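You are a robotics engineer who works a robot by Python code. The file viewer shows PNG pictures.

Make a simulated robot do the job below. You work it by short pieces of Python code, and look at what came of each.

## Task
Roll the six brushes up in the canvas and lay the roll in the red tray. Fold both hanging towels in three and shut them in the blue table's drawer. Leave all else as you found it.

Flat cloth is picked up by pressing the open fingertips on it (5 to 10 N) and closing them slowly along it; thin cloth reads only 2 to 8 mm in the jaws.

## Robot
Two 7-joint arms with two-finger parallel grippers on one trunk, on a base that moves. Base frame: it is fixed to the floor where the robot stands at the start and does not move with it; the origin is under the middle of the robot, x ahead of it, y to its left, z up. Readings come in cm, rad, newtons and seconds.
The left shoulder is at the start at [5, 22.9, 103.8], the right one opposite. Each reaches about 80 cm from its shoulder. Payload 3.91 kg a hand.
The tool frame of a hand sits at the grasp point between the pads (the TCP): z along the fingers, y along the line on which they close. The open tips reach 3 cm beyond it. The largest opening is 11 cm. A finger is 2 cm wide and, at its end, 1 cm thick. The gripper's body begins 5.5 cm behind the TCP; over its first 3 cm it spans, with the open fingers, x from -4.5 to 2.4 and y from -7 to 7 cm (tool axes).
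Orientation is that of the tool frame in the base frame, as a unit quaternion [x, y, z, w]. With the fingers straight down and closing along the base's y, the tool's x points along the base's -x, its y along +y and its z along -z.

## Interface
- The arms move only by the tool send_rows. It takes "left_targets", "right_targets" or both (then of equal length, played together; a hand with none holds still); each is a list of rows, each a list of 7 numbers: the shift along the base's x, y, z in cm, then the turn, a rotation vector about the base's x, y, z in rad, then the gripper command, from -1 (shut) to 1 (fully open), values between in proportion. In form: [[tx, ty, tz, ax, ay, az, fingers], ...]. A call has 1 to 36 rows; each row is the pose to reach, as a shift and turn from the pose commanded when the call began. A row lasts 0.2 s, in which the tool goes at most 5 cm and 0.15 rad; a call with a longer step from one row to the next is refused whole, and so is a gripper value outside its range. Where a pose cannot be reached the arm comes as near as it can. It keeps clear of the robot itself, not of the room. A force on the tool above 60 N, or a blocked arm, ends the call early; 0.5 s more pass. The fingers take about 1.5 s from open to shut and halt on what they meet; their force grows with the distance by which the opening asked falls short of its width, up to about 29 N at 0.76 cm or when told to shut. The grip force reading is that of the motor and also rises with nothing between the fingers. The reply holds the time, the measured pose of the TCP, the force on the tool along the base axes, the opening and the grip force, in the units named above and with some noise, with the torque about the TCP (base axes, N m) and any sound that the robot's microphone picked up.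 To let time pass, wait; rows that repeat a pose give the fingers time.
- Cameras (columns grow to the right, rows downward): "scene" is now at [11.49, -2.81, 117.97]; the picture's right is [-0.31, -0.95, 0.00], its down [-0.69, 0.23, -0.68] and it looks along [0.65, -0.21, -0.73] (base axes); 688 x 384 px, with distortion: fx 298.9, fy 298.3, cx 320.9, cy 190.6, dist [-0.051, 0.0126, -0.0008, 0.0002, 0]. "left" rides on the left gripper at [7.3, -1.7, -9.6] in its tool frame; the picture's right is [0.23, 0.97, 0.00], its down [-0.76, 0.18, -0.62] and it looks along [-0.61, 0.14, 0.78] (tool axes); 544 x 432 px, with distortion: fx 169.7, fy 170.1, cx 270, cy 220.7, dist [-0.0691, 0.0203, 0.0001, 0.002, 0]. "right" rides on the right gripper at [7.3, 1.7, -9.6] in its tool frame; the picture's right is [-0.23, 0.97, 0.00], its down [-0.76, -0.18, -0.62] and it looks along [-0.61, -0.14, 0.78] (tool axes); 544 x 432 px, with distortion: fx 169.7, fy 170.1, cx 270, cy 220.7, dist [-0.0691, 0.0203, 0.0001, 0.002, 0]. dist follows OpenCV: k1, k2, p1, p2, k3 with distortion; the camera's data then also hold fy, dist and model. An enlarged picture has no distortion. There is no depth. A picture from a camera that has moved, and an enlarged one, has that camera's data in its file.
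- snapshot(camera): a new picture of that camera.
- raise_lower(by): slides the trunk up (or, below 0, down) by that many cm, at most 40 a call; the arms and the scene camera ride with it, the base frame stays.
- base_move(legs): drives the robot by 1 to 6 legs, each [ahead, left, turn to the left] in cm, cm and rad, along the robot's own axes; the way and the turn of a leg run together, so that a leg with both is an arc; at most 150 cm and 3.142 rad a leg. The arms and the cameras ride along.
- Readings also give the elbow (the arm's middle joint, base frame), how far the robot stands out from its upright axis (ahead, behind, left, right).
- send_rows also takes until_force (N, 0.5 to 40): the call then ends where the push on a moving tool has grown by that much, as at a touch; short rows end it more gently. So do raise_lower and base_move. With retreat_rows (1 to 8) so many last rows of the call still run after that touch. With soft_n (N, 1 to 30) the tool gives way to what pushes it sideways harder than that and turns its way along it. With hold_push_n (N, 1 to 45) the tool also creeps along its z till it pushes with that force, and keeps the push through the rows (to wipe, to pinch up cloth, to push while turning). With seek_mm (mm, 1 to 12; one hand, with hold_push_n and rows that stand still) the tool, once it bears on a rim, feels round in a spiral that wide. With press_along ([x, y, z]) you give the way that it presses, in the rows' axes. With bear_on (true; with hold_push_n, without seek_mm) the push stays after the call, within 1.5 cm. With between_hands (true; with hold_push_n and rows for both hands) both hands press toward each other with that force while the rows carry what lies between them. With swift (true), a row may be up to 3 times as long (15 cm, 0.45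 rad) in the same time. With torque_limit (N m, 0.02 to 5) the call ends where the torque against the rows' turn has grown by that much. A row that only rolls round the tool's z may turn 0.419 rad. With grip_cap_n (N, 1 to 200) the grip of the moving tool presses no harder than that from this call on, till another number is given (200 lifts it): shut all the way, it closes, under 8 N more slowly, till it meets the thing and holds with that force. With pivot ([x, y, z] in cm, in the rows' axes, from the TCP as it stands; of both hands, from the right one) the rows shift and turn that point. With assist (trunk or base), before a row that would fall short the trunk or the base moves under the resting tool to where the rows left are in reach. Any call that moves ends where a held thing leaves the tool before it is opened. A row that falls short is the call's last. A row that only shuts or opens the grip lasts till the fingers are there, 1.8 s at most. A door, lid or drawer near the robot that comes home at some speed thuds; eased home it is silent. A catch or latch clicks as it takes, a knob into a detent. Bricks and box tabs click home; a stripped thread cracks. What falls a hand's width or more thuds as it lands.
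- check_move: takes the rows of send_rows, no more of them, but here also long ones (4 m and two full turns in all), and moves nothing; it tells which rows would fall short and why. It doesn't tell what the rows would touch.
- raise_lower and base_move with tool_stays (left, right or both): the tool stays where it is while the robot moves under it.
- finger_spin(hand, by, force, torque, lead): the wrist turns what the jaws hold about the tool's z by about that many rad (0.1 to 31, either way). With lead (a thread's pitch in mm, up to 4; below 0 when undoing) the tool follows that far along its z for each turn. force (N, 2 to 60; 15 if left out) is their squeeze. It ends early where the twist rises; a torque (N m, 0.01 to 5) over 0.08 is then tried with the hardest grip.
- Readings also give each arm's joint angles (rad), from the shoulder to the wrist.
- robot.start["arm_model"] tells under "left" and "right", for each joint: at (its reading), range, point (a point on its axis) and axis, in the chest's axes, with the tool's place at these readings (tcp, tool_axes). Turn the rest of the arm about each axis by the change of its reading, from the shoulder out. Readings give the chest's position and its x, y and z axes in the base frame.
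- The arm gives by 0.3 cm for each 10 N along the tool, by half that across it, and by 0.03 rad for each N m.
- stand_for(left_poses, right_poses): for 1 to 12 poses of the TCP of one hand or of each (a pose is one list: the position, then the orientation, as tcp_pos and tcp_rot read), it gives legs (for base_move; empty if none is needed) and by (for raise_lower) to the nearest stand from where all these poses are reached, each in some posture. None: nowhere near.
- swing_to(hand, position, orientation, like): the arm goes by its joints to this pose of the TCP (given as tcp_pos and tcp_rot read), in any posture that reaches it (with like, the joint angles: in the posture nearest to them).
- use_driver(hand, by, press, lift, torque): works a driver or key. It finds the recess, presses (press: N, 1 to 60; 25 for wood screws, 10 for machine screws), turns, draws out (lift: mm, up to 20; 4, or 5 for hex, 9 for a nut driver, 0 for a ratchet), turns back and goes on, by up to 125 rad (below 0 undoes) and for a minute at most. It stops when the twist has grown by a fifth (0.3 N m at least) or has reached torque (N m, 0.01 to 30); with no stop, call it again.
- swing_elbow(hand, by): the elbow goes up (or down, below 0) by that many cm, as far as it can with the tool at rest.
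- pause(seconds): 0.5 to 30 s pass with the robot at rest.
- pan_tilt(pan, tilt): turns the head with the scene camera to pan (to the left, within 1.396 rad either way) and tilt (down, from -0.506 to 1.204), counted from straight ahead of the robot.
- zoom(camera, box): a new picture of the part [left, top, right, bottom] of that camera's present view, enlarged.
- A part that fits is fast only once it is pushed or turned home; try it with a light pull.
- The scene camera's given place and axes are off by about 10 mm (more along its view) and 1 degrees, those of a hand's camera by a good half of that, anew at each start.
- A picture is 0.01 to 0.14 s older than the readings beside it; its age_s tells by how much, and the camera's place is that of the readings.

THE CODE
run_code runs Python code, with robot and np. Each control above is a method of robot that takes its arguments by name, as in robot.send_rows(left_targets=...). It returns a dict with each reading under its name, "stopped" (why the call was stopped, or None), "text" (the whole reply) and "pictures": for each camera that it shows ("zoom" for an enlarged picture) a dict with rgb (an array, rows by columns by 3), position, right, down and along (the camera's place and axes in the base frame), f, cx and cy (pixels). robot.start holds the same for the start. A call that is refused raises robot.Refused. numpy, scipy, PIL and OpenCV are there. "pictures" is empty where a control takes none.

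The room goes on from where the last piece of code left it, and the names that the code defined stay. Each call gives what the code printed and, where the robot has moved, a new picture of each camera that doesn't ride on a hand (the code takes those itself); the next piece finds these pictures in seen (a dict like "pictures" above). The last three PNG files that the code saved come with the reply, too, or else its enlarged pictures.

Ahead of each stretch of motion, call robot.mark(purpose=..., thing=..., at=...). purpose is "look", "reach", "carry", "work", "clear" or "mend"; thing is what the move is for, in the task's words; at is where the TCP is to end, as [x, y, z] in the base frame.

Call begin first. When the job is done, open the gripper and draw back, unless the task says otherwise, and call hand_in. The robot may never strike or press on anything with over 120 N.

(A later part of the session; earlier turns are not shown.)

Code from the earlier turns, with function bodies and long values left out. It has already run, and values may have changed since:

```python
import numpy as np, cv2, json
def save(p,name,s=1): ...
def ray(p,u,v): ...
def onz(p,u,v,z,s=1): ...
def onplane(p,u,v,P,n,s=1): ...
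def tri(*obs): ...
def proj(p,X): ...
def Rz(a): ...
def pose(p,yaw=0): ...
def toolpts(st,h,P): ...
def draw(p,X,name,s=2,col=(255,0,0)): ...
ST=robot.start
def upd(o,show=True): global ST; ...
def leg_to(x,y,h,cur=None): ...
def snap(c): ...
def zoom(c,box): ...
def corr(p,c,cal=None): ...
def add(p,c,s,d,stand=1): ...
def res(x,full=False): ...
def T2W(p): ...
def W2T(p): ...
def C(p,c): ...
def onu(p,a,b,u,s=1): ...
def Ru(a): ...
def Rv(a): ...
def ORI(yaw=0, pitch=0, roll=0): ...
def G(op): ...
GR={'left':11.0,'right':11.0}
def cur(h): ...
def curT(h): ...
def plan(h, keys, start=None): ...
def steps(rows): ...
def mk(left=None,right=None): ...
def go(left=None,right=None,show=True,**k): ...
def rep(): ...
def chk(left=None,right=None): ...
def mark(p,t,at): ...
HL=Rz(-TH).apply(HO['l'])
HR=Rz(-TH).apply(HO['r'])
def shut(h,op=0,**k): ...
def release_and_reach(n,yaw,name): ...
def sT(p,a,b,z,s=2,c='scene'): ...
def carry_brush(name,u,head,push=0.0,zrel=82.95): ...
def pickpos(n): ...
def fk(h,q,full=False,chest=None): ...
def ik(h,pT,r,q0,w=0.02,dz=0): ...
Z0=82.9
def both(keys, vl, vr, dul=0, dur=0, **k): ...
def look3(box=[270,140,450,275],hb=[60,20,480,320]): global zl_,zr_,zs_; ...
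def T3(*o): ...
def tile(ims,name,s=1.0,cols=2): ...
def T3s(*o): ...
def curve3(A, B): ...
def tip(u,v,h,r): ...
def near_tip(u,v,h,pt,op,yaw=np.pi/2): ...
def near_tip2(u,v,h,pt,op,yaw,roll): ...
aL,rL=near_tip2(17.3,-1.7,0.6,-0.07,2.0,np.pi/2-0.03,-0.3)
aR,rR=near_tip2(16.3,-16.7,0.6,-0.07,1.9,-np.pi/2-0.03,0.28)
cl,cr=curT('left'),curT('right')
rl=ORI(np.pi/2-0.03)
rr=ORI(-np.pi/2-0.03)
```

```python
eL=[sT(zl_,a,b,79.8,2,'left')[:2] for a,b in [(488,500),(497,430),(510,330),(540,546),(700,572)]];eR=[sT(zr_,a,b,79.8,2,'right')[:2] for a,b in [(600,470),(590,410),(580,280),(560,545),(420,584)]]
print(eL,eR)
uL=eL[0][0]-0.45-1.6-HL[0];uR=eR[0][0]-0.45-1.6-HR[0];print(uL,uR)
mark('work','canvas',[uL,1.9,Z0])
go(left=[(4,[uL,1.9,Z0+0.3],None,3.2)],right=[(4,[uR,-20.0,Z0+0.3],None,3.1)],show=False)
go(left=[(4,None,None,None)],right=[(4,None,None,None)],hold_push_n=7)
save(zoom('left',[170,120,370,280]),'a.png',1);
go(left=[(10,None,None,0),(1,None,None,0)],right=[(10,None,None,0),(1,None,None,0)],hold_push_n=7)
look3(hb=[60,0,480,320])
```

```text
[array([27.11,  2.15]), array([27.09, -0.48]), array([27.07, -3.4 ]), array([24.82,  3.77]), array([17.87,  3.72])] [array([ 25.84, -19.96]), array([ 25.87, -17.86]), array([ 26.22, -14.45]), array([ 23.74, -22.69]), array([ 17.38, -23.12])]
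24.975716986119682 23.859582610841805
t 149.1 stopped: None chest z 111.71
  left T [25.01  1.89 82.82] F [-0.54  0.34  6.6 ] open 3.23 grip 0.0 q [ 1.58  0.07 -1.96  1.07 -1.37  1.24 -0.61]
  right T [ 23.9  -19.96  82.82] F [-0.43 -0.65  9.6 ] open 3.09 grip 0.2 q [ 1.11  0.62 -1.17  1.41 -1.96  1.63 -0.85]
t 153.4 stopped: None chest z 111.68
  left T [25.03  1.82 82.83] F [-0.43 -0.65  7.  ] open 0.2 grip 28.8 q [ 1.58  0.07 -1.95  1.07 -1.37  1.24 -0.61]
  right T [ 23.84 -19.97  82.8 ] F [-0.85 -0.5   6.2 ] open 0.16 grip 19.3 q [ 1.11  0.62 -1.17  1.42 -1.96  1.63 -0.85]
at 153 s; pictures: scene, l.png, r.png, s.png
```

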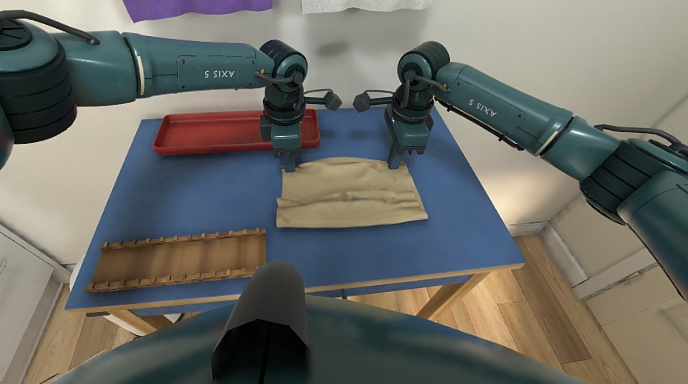

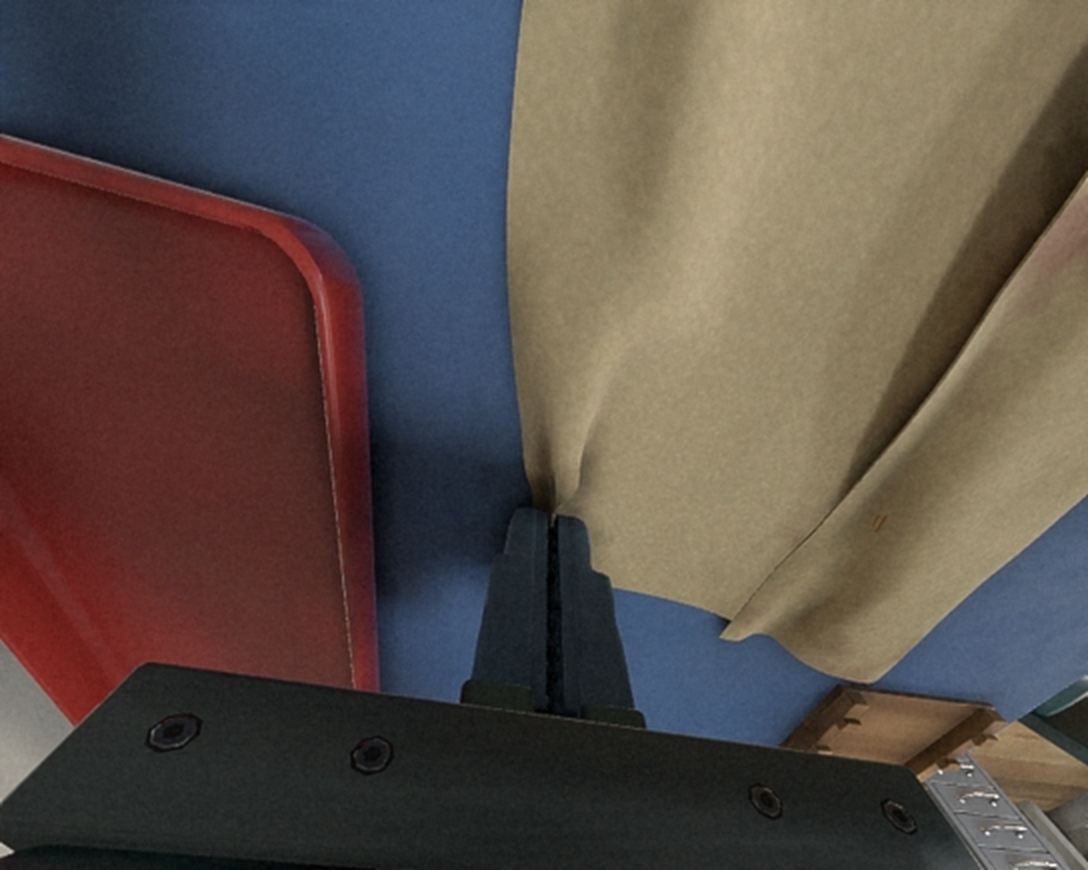

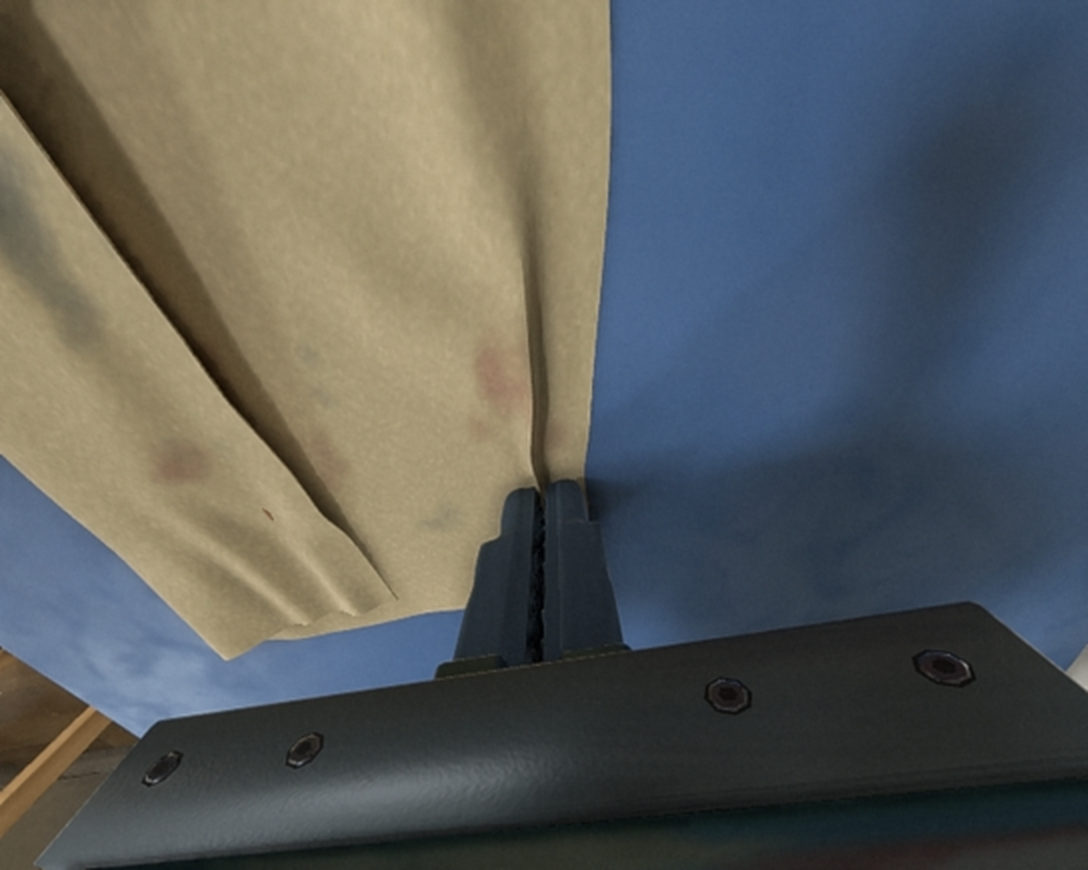

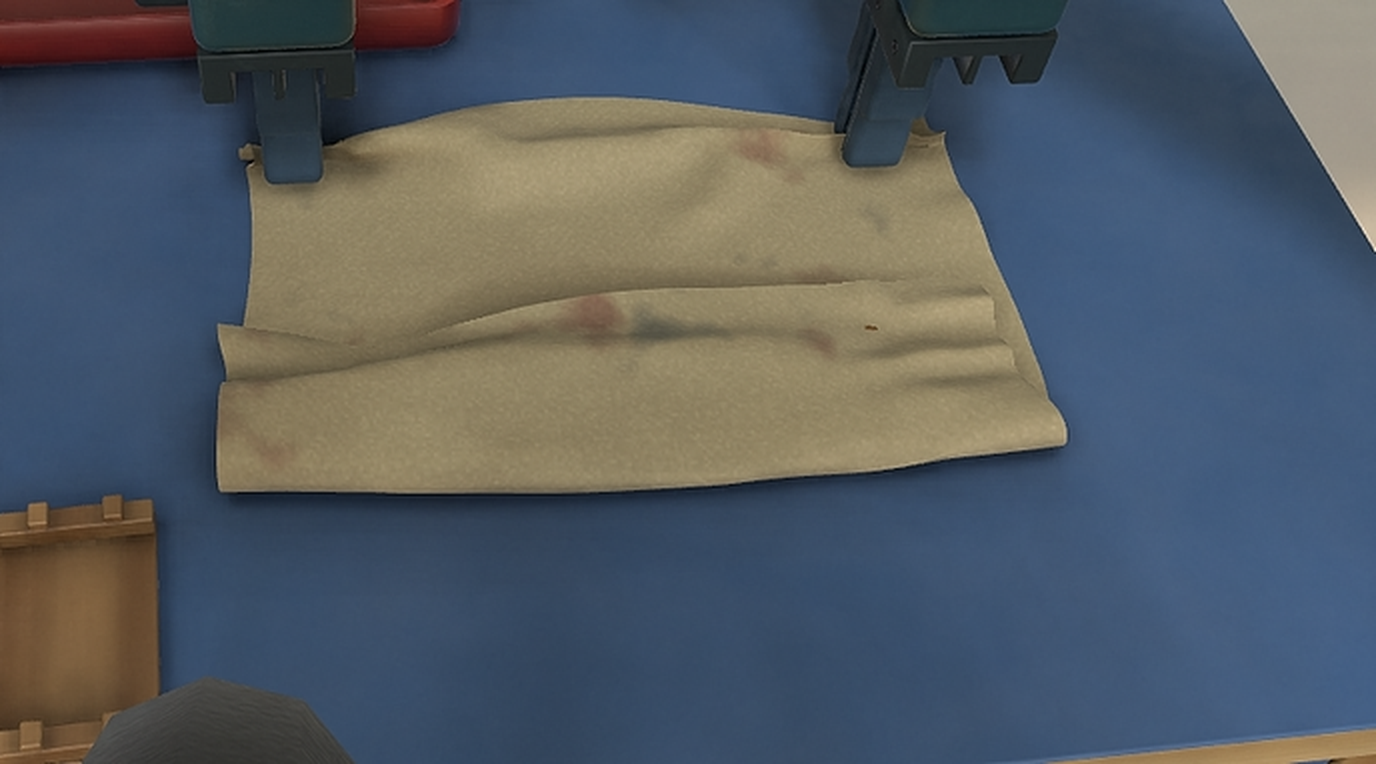

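```python
def OL(p,roll=0): return ORI(np.pi/2-0.03,p,roll)
def OR_(p,roll=0): return ORI(-np.pi/2-0.03,p,roll)
Lk=[(3,tip(24.0,2.0,3.6,OL(0)),OL(0),None),(3,tip(20.8,2.2,7.2,OL(.05)),OL(.05),None),(4,tip(15.3,2.3,8.8,OL(.2)),OL(.2),None),(4,tip(10.8,2.3,6.2,OL(.4)),OL(.4),None),(4,tip(8.3,2.3,1.6,OL(.55)),OL(.55),None)]
Rk=[(3,tip(23.1,-20.1,3.2,OR_(0)),OR_(0),None),(3,tip(20.4,-20.3,6.2,OR_(.05)),OR_(.05),None),(4,tip(15.6,-20.3,7.6,OR_(.2)),OR_(.2),None),(4,tip(11.6,-20.3,5.6,OR_(.4)),OR_(.4),None),(4,tip(9.2,-20.3,2.0,OR_(.55)),OR_(.55),None)]
chk(left=Lk,right=Rk)
mark('work','canvas',Lk[-1][1])
go(left=Lk,right=Rk)
look3(box=[265,160,455,280],hb=[60,0,480,320])
```

```text
left_targets 18 (np.float64(1.85), np.float64(0.05))
right_targets 18 (np.float64(1.56), np.float64(0.05))
every row is in reach
t 157.5 stopped: None chest z 111.64
  left T [ 6.69  2.29 83.62] F [-0.68 -1.18 -1.1 ] open 0.2 grip 28.7 q [ 1.8   0.04 -2.18  2.15 -2.2   1.28  0.72]
  right T [  7.67 -20.26  84.05] F [ 0.03  2.52 -0.3 ] open 0.16 grip 19.0 q [ 0.77  1.13 -1.22  2.44 -2.58  1.4  -0.26]
at 157 s; pictures: scene, l.png, r.png, s.png
```

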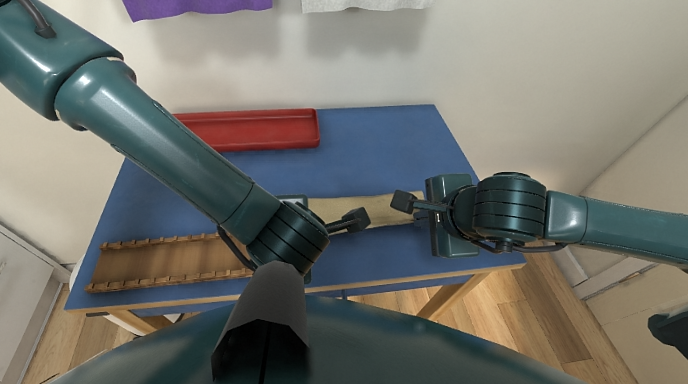

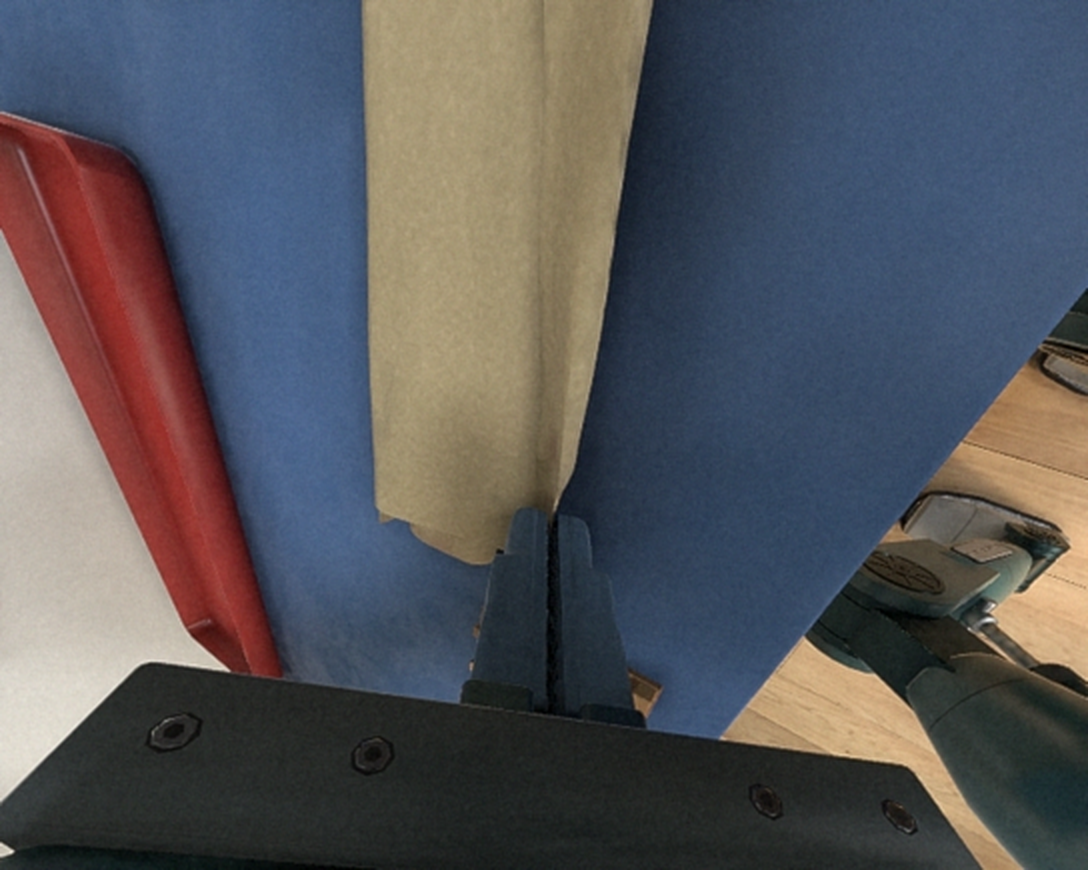

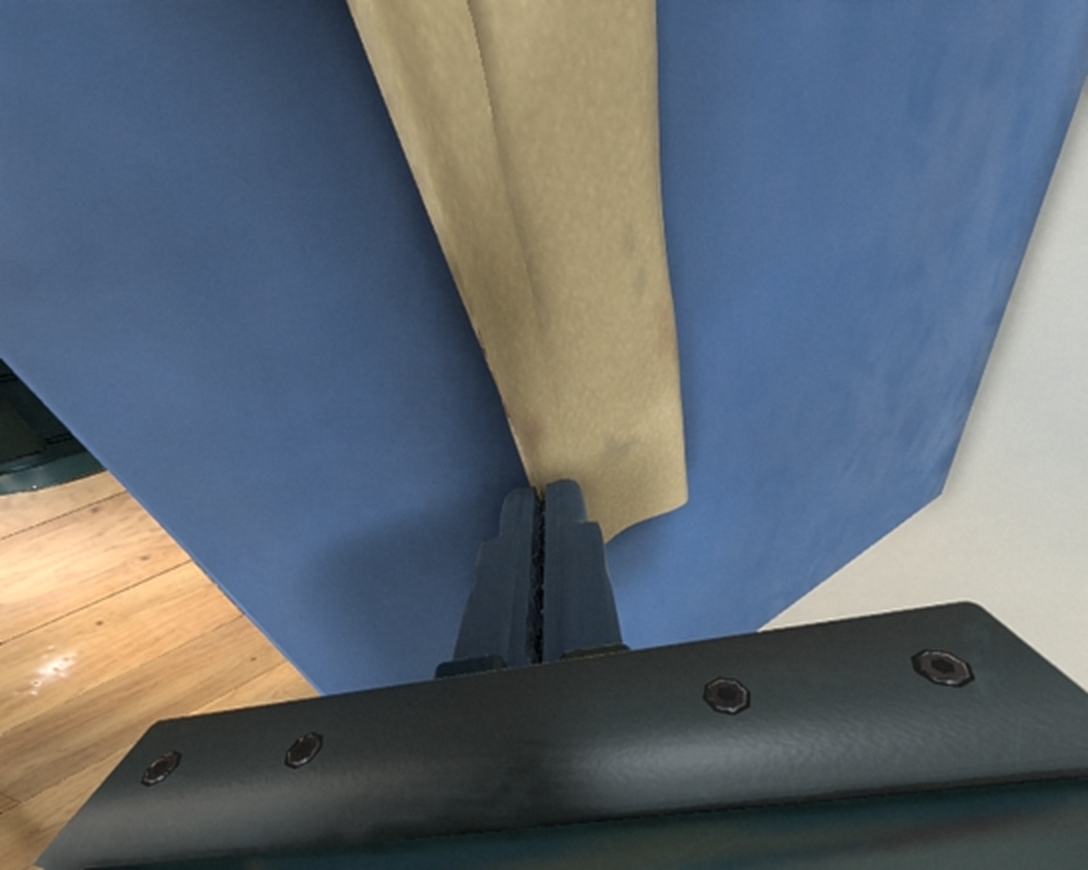

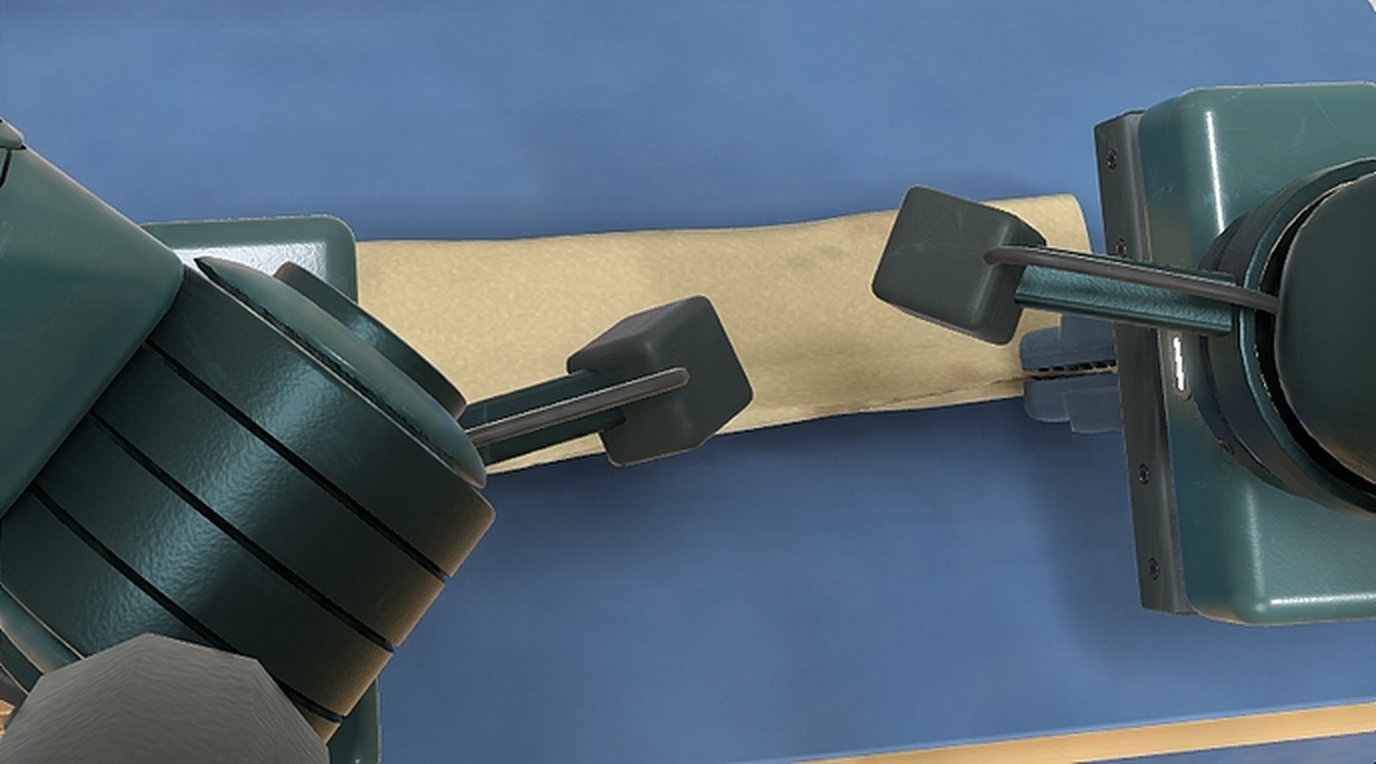

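```python
go(left=[(4,tip(7.7,2.2,0.85,OL(.55)),None,None)],right=[(4,tip(8.1,-20.2,0.85,OR_(.55)),None,None)],show=False)
save(zoom('left',[60,0,480,320]),'a.png',1)
mark('clear','canvas',[8,2.2,90])
go(left=[(4,tip(8.0,2.2,1.5,OL(.55)),None,2.4),(3,tip(7.0,2.4,4.5,OL(.45)),OL(.45),None),(5,tip(9.0,2,8,OL(.1)),OL(.1),5)],
   right=[(4,tip(8.4,-20.2,1.5,OR_(.55)),None,2.4),(3,tip(7.4,-20.6,4.5,OR_(.45)),OR_(.45),None),(5,tip(9.0,-24,8,OR_(.1)),OR_(.1),5)])
look3(box=[265,160,455,280],hb=[60,0,480,320])
```

```text
t 162.1 stopped: None chest z 111.65
  left T [ 8.74  1.98 90.94] F [-0.3  -0.03 -0.3 ] open 5.05 grip 0.0 q [ 1.88  0.24 -1.93  1.94 -1.49  1.22  0.06]
  right T [  8.64 -23.99  90.89] F [ 0.07  0.31 -0.2 ] open 4.99 grip 0.1 q [ 1.03  1.11 -1.03  2.22 -1.82  1.7  -0.54]
at 162 s; pictures: scene, l.png, r.png, s.png
```

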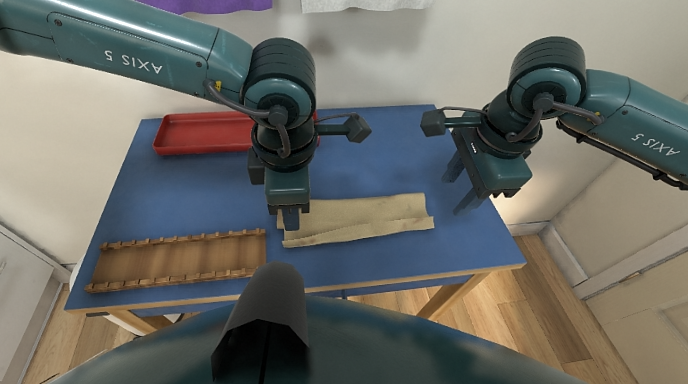

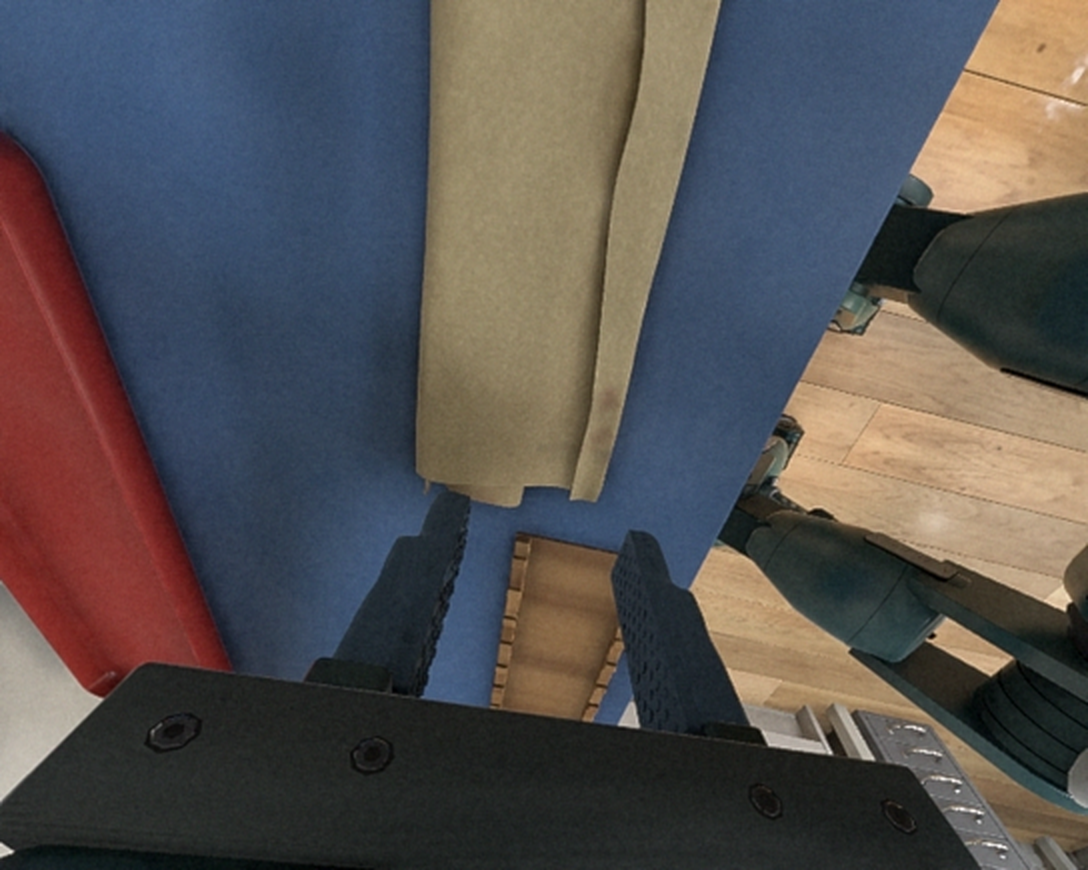

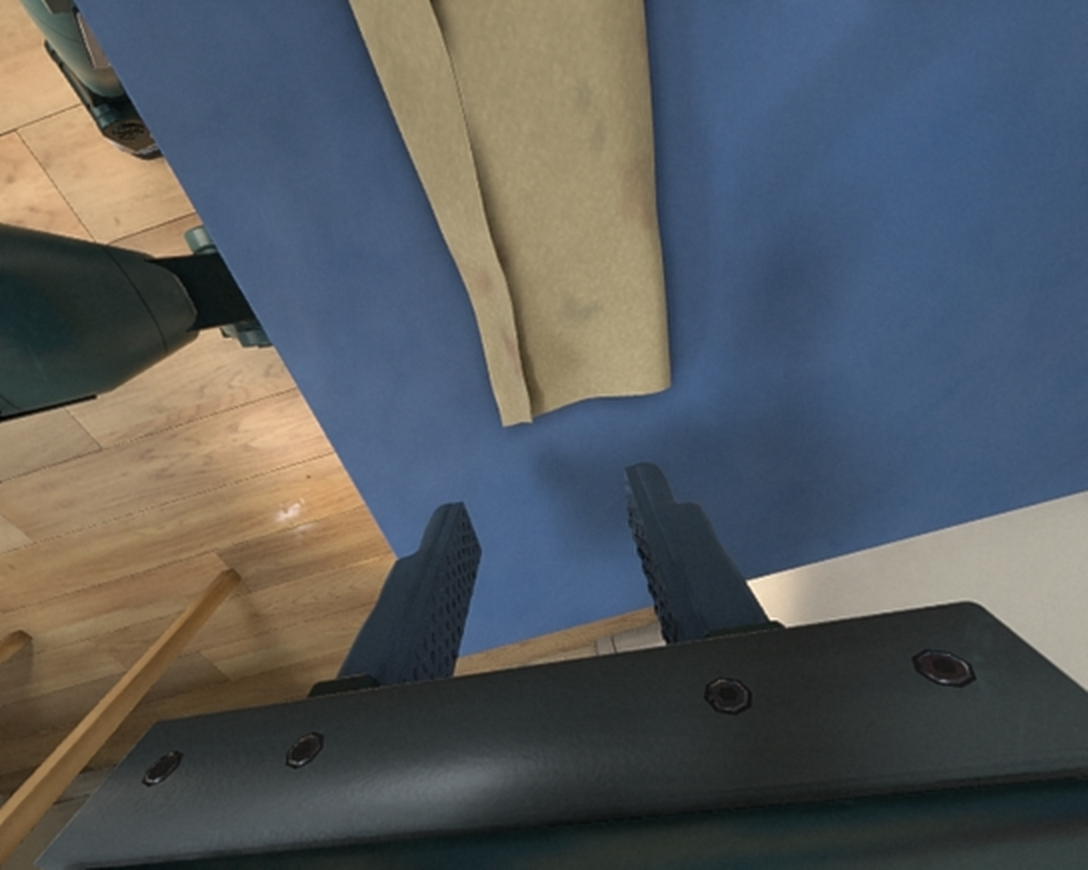

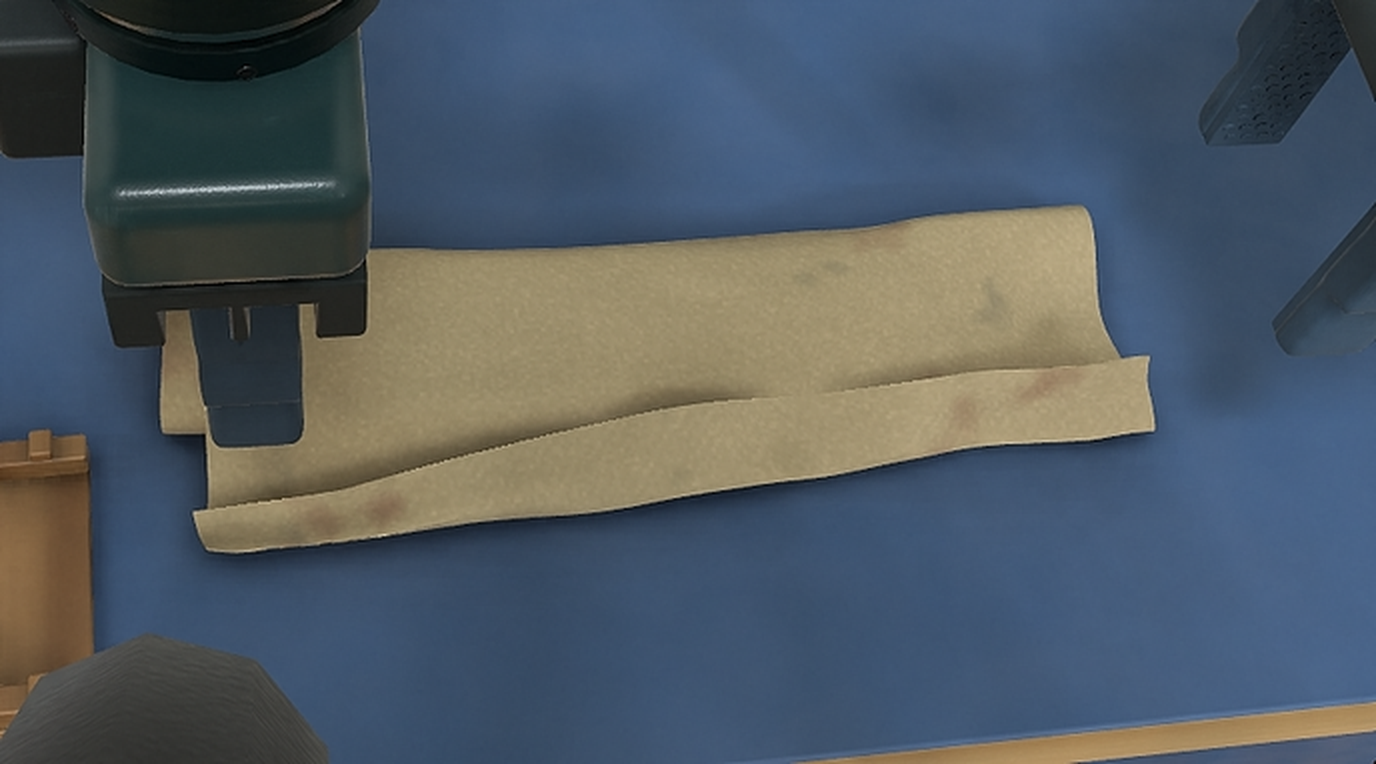

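```python
print(curve3((zs_,'scene',2,[(330,491),(440,462),(560,430),(660,408),(750,399)]),(zl_,'left',2,[(570,500),(590,420),(603,300),(612,200),(635,90),(646,0)])))
print(curve3((zs_,'scene',2,[(660,408),(750,399),(860,387),(1000,370)]),(zr_,'right',2,[(531,422),(512,310),(490,230),(470,150),(450,70),(432,0)])))
print('crest',[sT(zs_,a,b,80.0)[:2] for a,b in [(215,551),(480,521),(660,502),(860,470),(1155,431)]])
print('far side L',[sT(zl_,a,b,80.6,2,'left')[:2] for a,b in [(416,470),(422,300),(428,120),(430,0)]],'R',[sT(zr_,a,b,80.6,2,'right')[:2] for a,b in [(670,385),(660,220),(650,80),(644,0)]])
print('inner fold L',T3((zs_,'scene',162,432),(zl_,'left',519,505)),'ends',sT(zl_,425,492,80.3,2,'left'),sT(zr_,670,388,80.5,2,'right'))
for a in (0.38,0.45):
    rp=ORI(np.pi/2+0.026,a)
    chk(left=[(6,[12,-9.2,83.2],ORI(np.pi/2),None),(4,[12,-9.2,90],None,None),(14,tip(38.5,12.4,5,rp),rp,None),(6,tip(36,12.4,1,rp),rp,None)])
```

```text
[[  8.19   0.26  80.47   0.03]
 [  8.61  -2.77  80.75   0.01]
 [  9.16  -6.14  80.95   0.01]
 [  9.32  -8.88  81.37   0.01]
 [  9.56 -11.3   80.99   0.21]]
[[ 10.22 -10.15  78.66   0.95]
 [  9.58 -11.57  80.94   0.06]
 [  9.51 -14.57  81.27   0.  ]
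 [  9.51 -18.5   81.54   0.01]]
crest [array([6.95, 3.39]), array([ 7.13, -3.71]), array([ 7.21, -8.65]), array([  7.63, -14.34]), array([  8.03, -22.97])]
far side L [array([16.09,  4.24]), array([15.82, -2.95]), array([15.65, -7.83]), array([ 15.63, -10.18])] R [array([ 15.45, -23.24]), array([ 15.46, -17.66]), array([ 15.43, -14.32]), array([ 15.4, -12.8])]
inner fold L (array([10.62,  4.77, 80.46]), 0.16) ends [15.72  5.5  80.3 ] [ 15.47 -23.4   80.5 ]
left_targets 30 (np.float64(3.55), np.float64(0.027))
every row is in reach
left_targets 30 (np.float64(3.54), np.float64(0.032))
every row is in reach
at 162 s; pictures: scene
```

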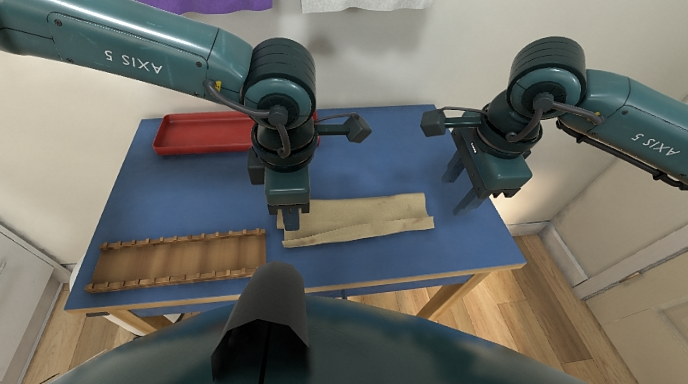

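```python
rg=ORI(np.pi/2-0.03)
Lk=[(3,[10,0,Z0+7.5],rg,6.5),(7,[13.15,-9.1,Z0+4],None,6.5),(6,[13.15,-9.1,Z0+0.4],None,None)]
Rk=[(8,[15,-34,90],ORI(-0.9,0,0.35),3),(8,[19,-36,87],ORI(-0.2,0,0.65),None)]
chk(left=Lk,right=Rk)
mark('reach','roll',Lk[-1][1])
go(left=Lk,right=Rk)
look3(box=[265,160,455,280],hb=[100,20,544,300])
```

```text
left_targets 16 (np.float64(1.91), np.float64(0.034))
right_targets 16 (np.float64(2.06), np.float64(0.096))
every row is in reach
t 165.8 stopped: None chest z 111.65
  left T [13.11 -9.18 83.26] F [-0.29 -0.13  0.4 ] open 6.55 grip 0.2 q [ 1.62 -0.13 -1.94  1.32 -1.43  1.22 -0.16]
  right T [ 19.05 -36.    87.04] F [-0.11  0.09 -0.2 ] open 2.98 grip 0.1 q [ 0.9   1.07 -0.85  1.27 -1.25  1.54 -2.88]
at 166 s; pictures: scene, l.png, r.png, s.png
```

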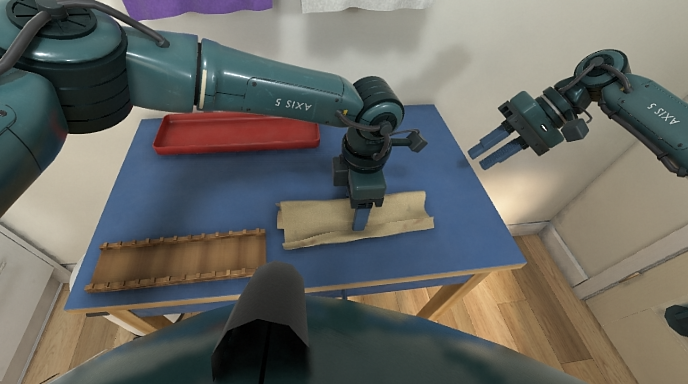

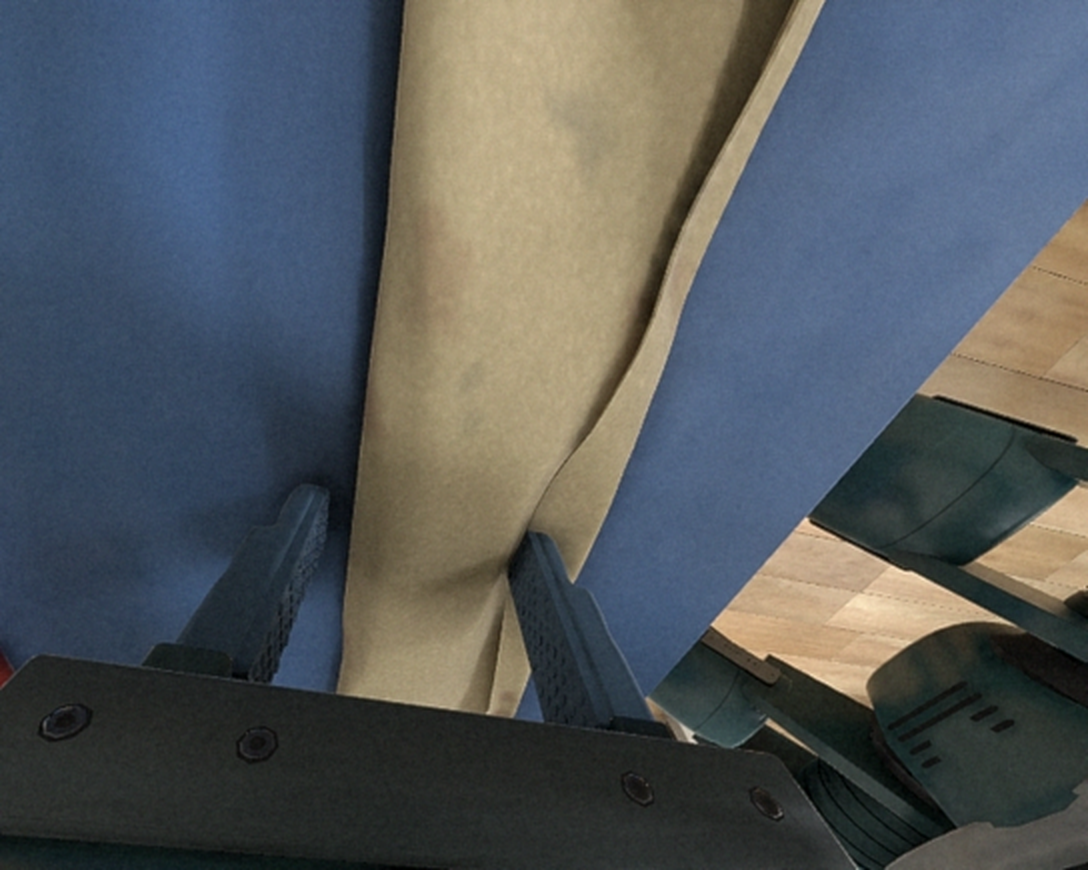

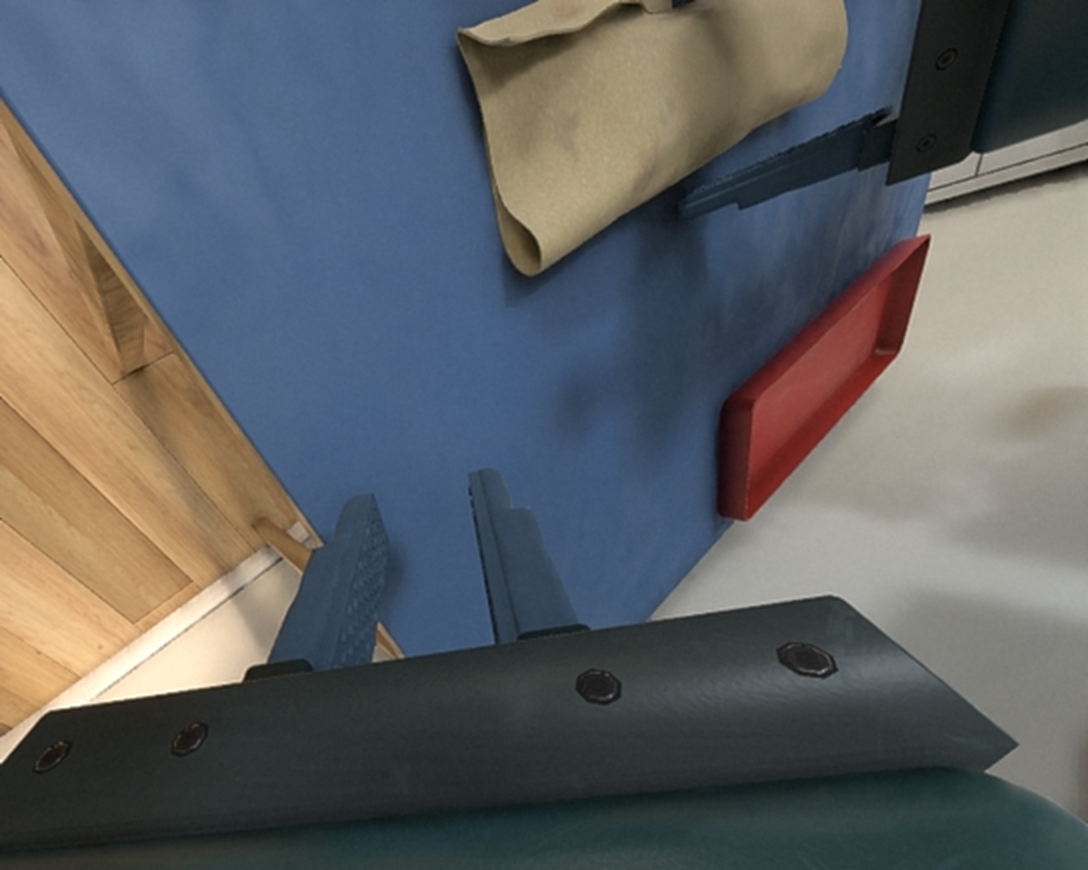

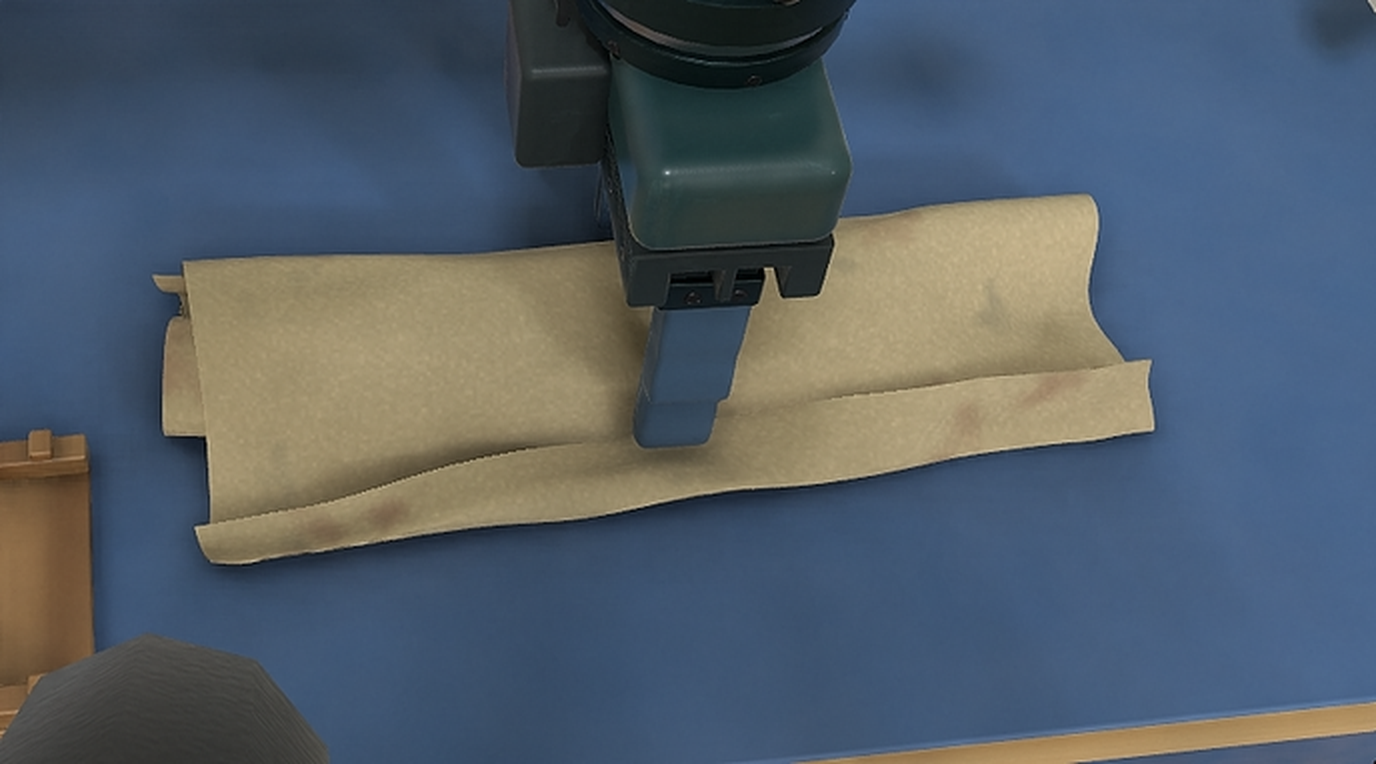

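```python
mark('work','roll',[11.9,-9.1,Z0+0.4])
go(left=[(10,[11.85,-9.1,Z0+0.38],None,3.2),(3,None,None,0)],grip_cap_n=10)
look3(box=[265,160,455,280],hb=[100,0,544,300])
```

```text
t 170.3 stopped: None chest z 111.65
  left T [11.79 -9.07 83.33] F [-0.21  0.08  0.3 ] open 2.29 grip 8.4 q [ 1.63 -0.12 -1.94  1.38 -1.44  1.21 -0.11]
  right T [ 19.06 -36.02  87.03] F [-0.22  0.18 -0.2 ] open 2.98 grip 0.1 q [ 0.9   1.07 -0.85  1.26 -1.25  1.54 -2.88]
at 170 s; pictures: scene, l.png, r.png, s.png
```

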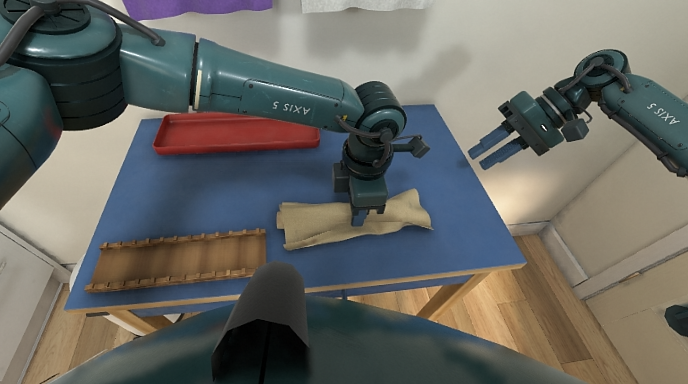

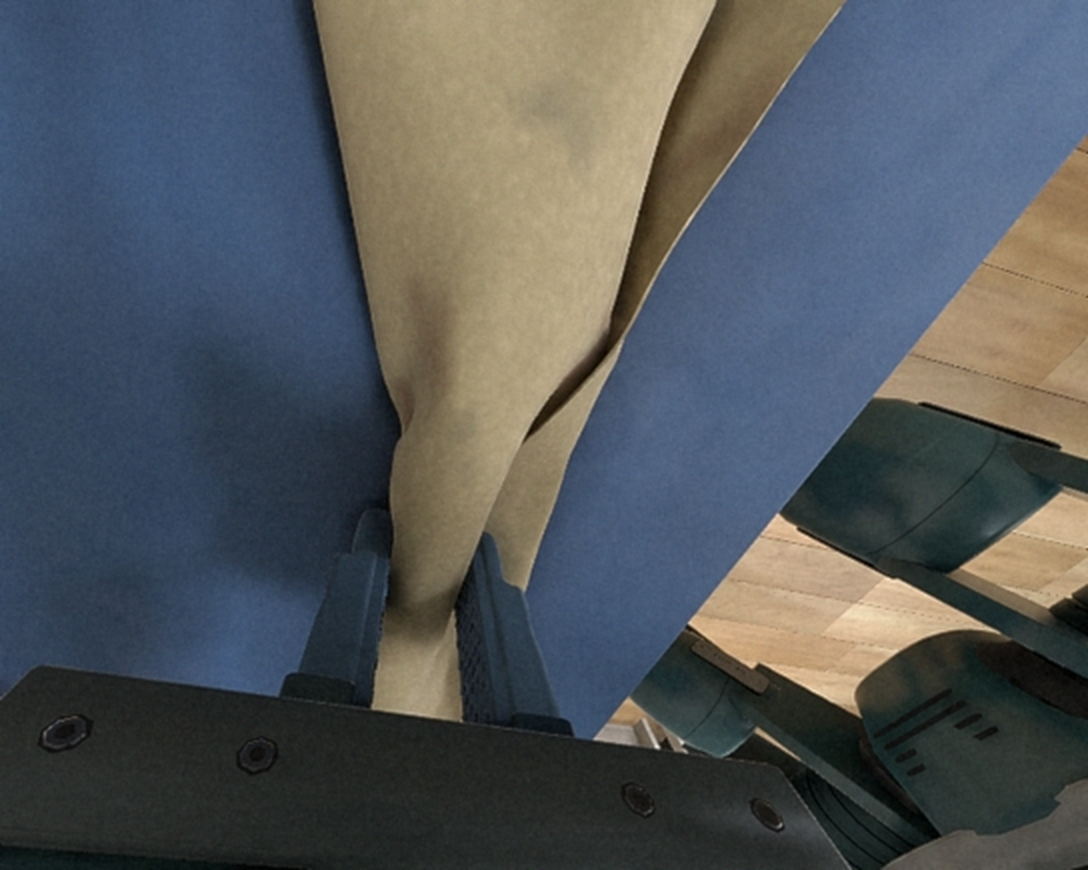

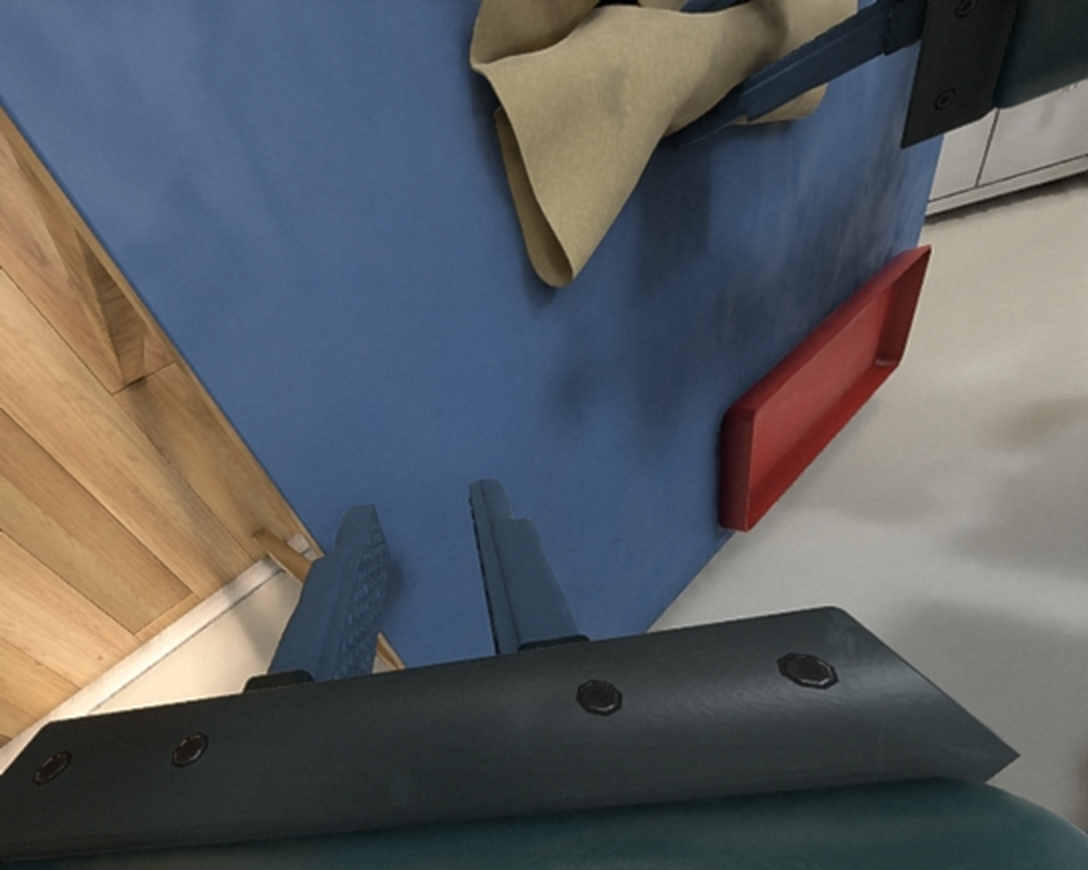

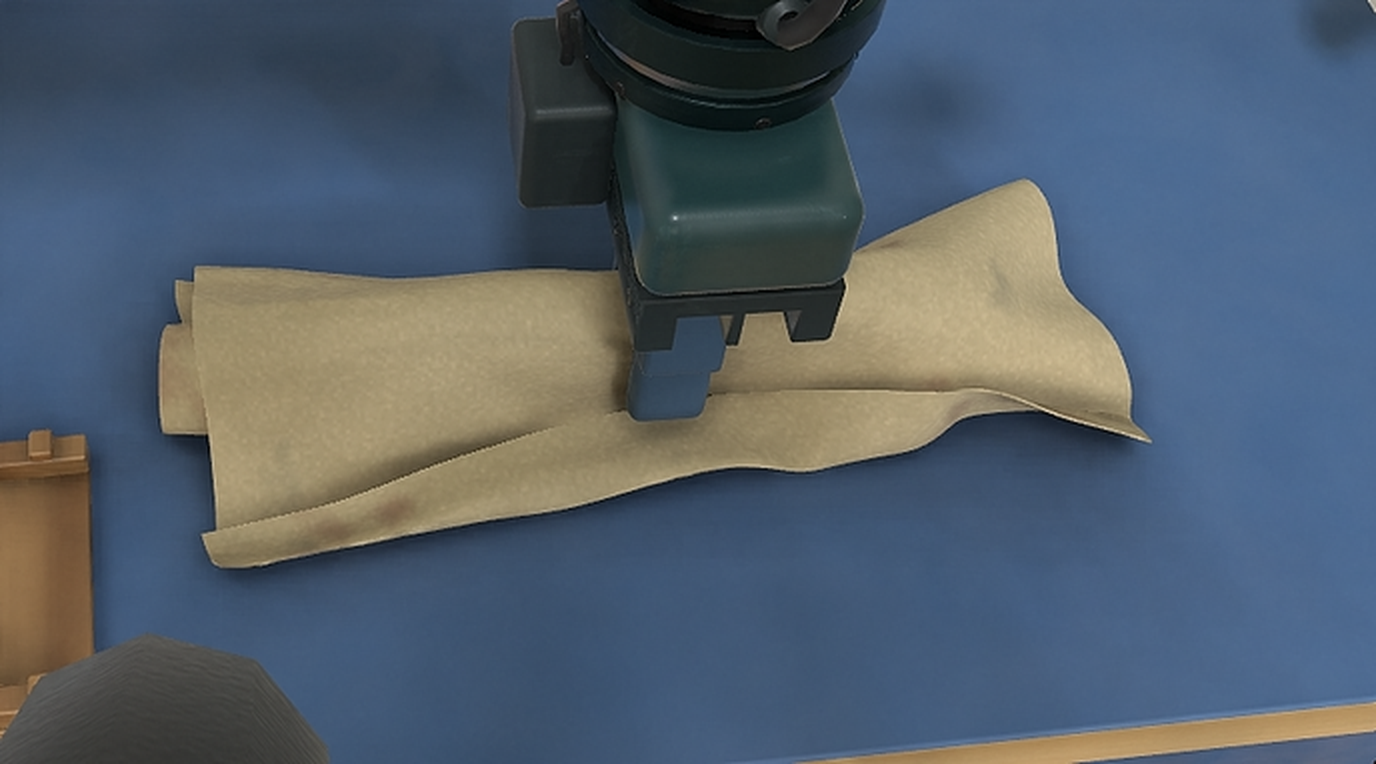

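```python
mark('carry','roll',tip(36,12.4,1,ORI(np.pi/2,0.38)))
go(left=[(8,[13.0,-8.5,Z0+6.5],None,None)])
look3(box=[265,140,465,270],hb=[100,0,544,300])
```

```text
t 172.3 stopped: None chest z 111.65
  left T [13.04 -8.49 89.35] F [ 0.   0.  -1.2] open 2.15 grip 8.4 q [ 1.72 -0.08 -1.86  1.4  -1.36  1.3  -0.15]
  right T [ 19.07 -36.01  87.02] F [-0.23  0.28 -0.2 ] open 2.98 grip 0.0 q [ 0.9   1.07 -0.85  1.26 -1.25  1.54 -2.88]
at 173 s; pictures: scene, l.png, r.png, s.png
```

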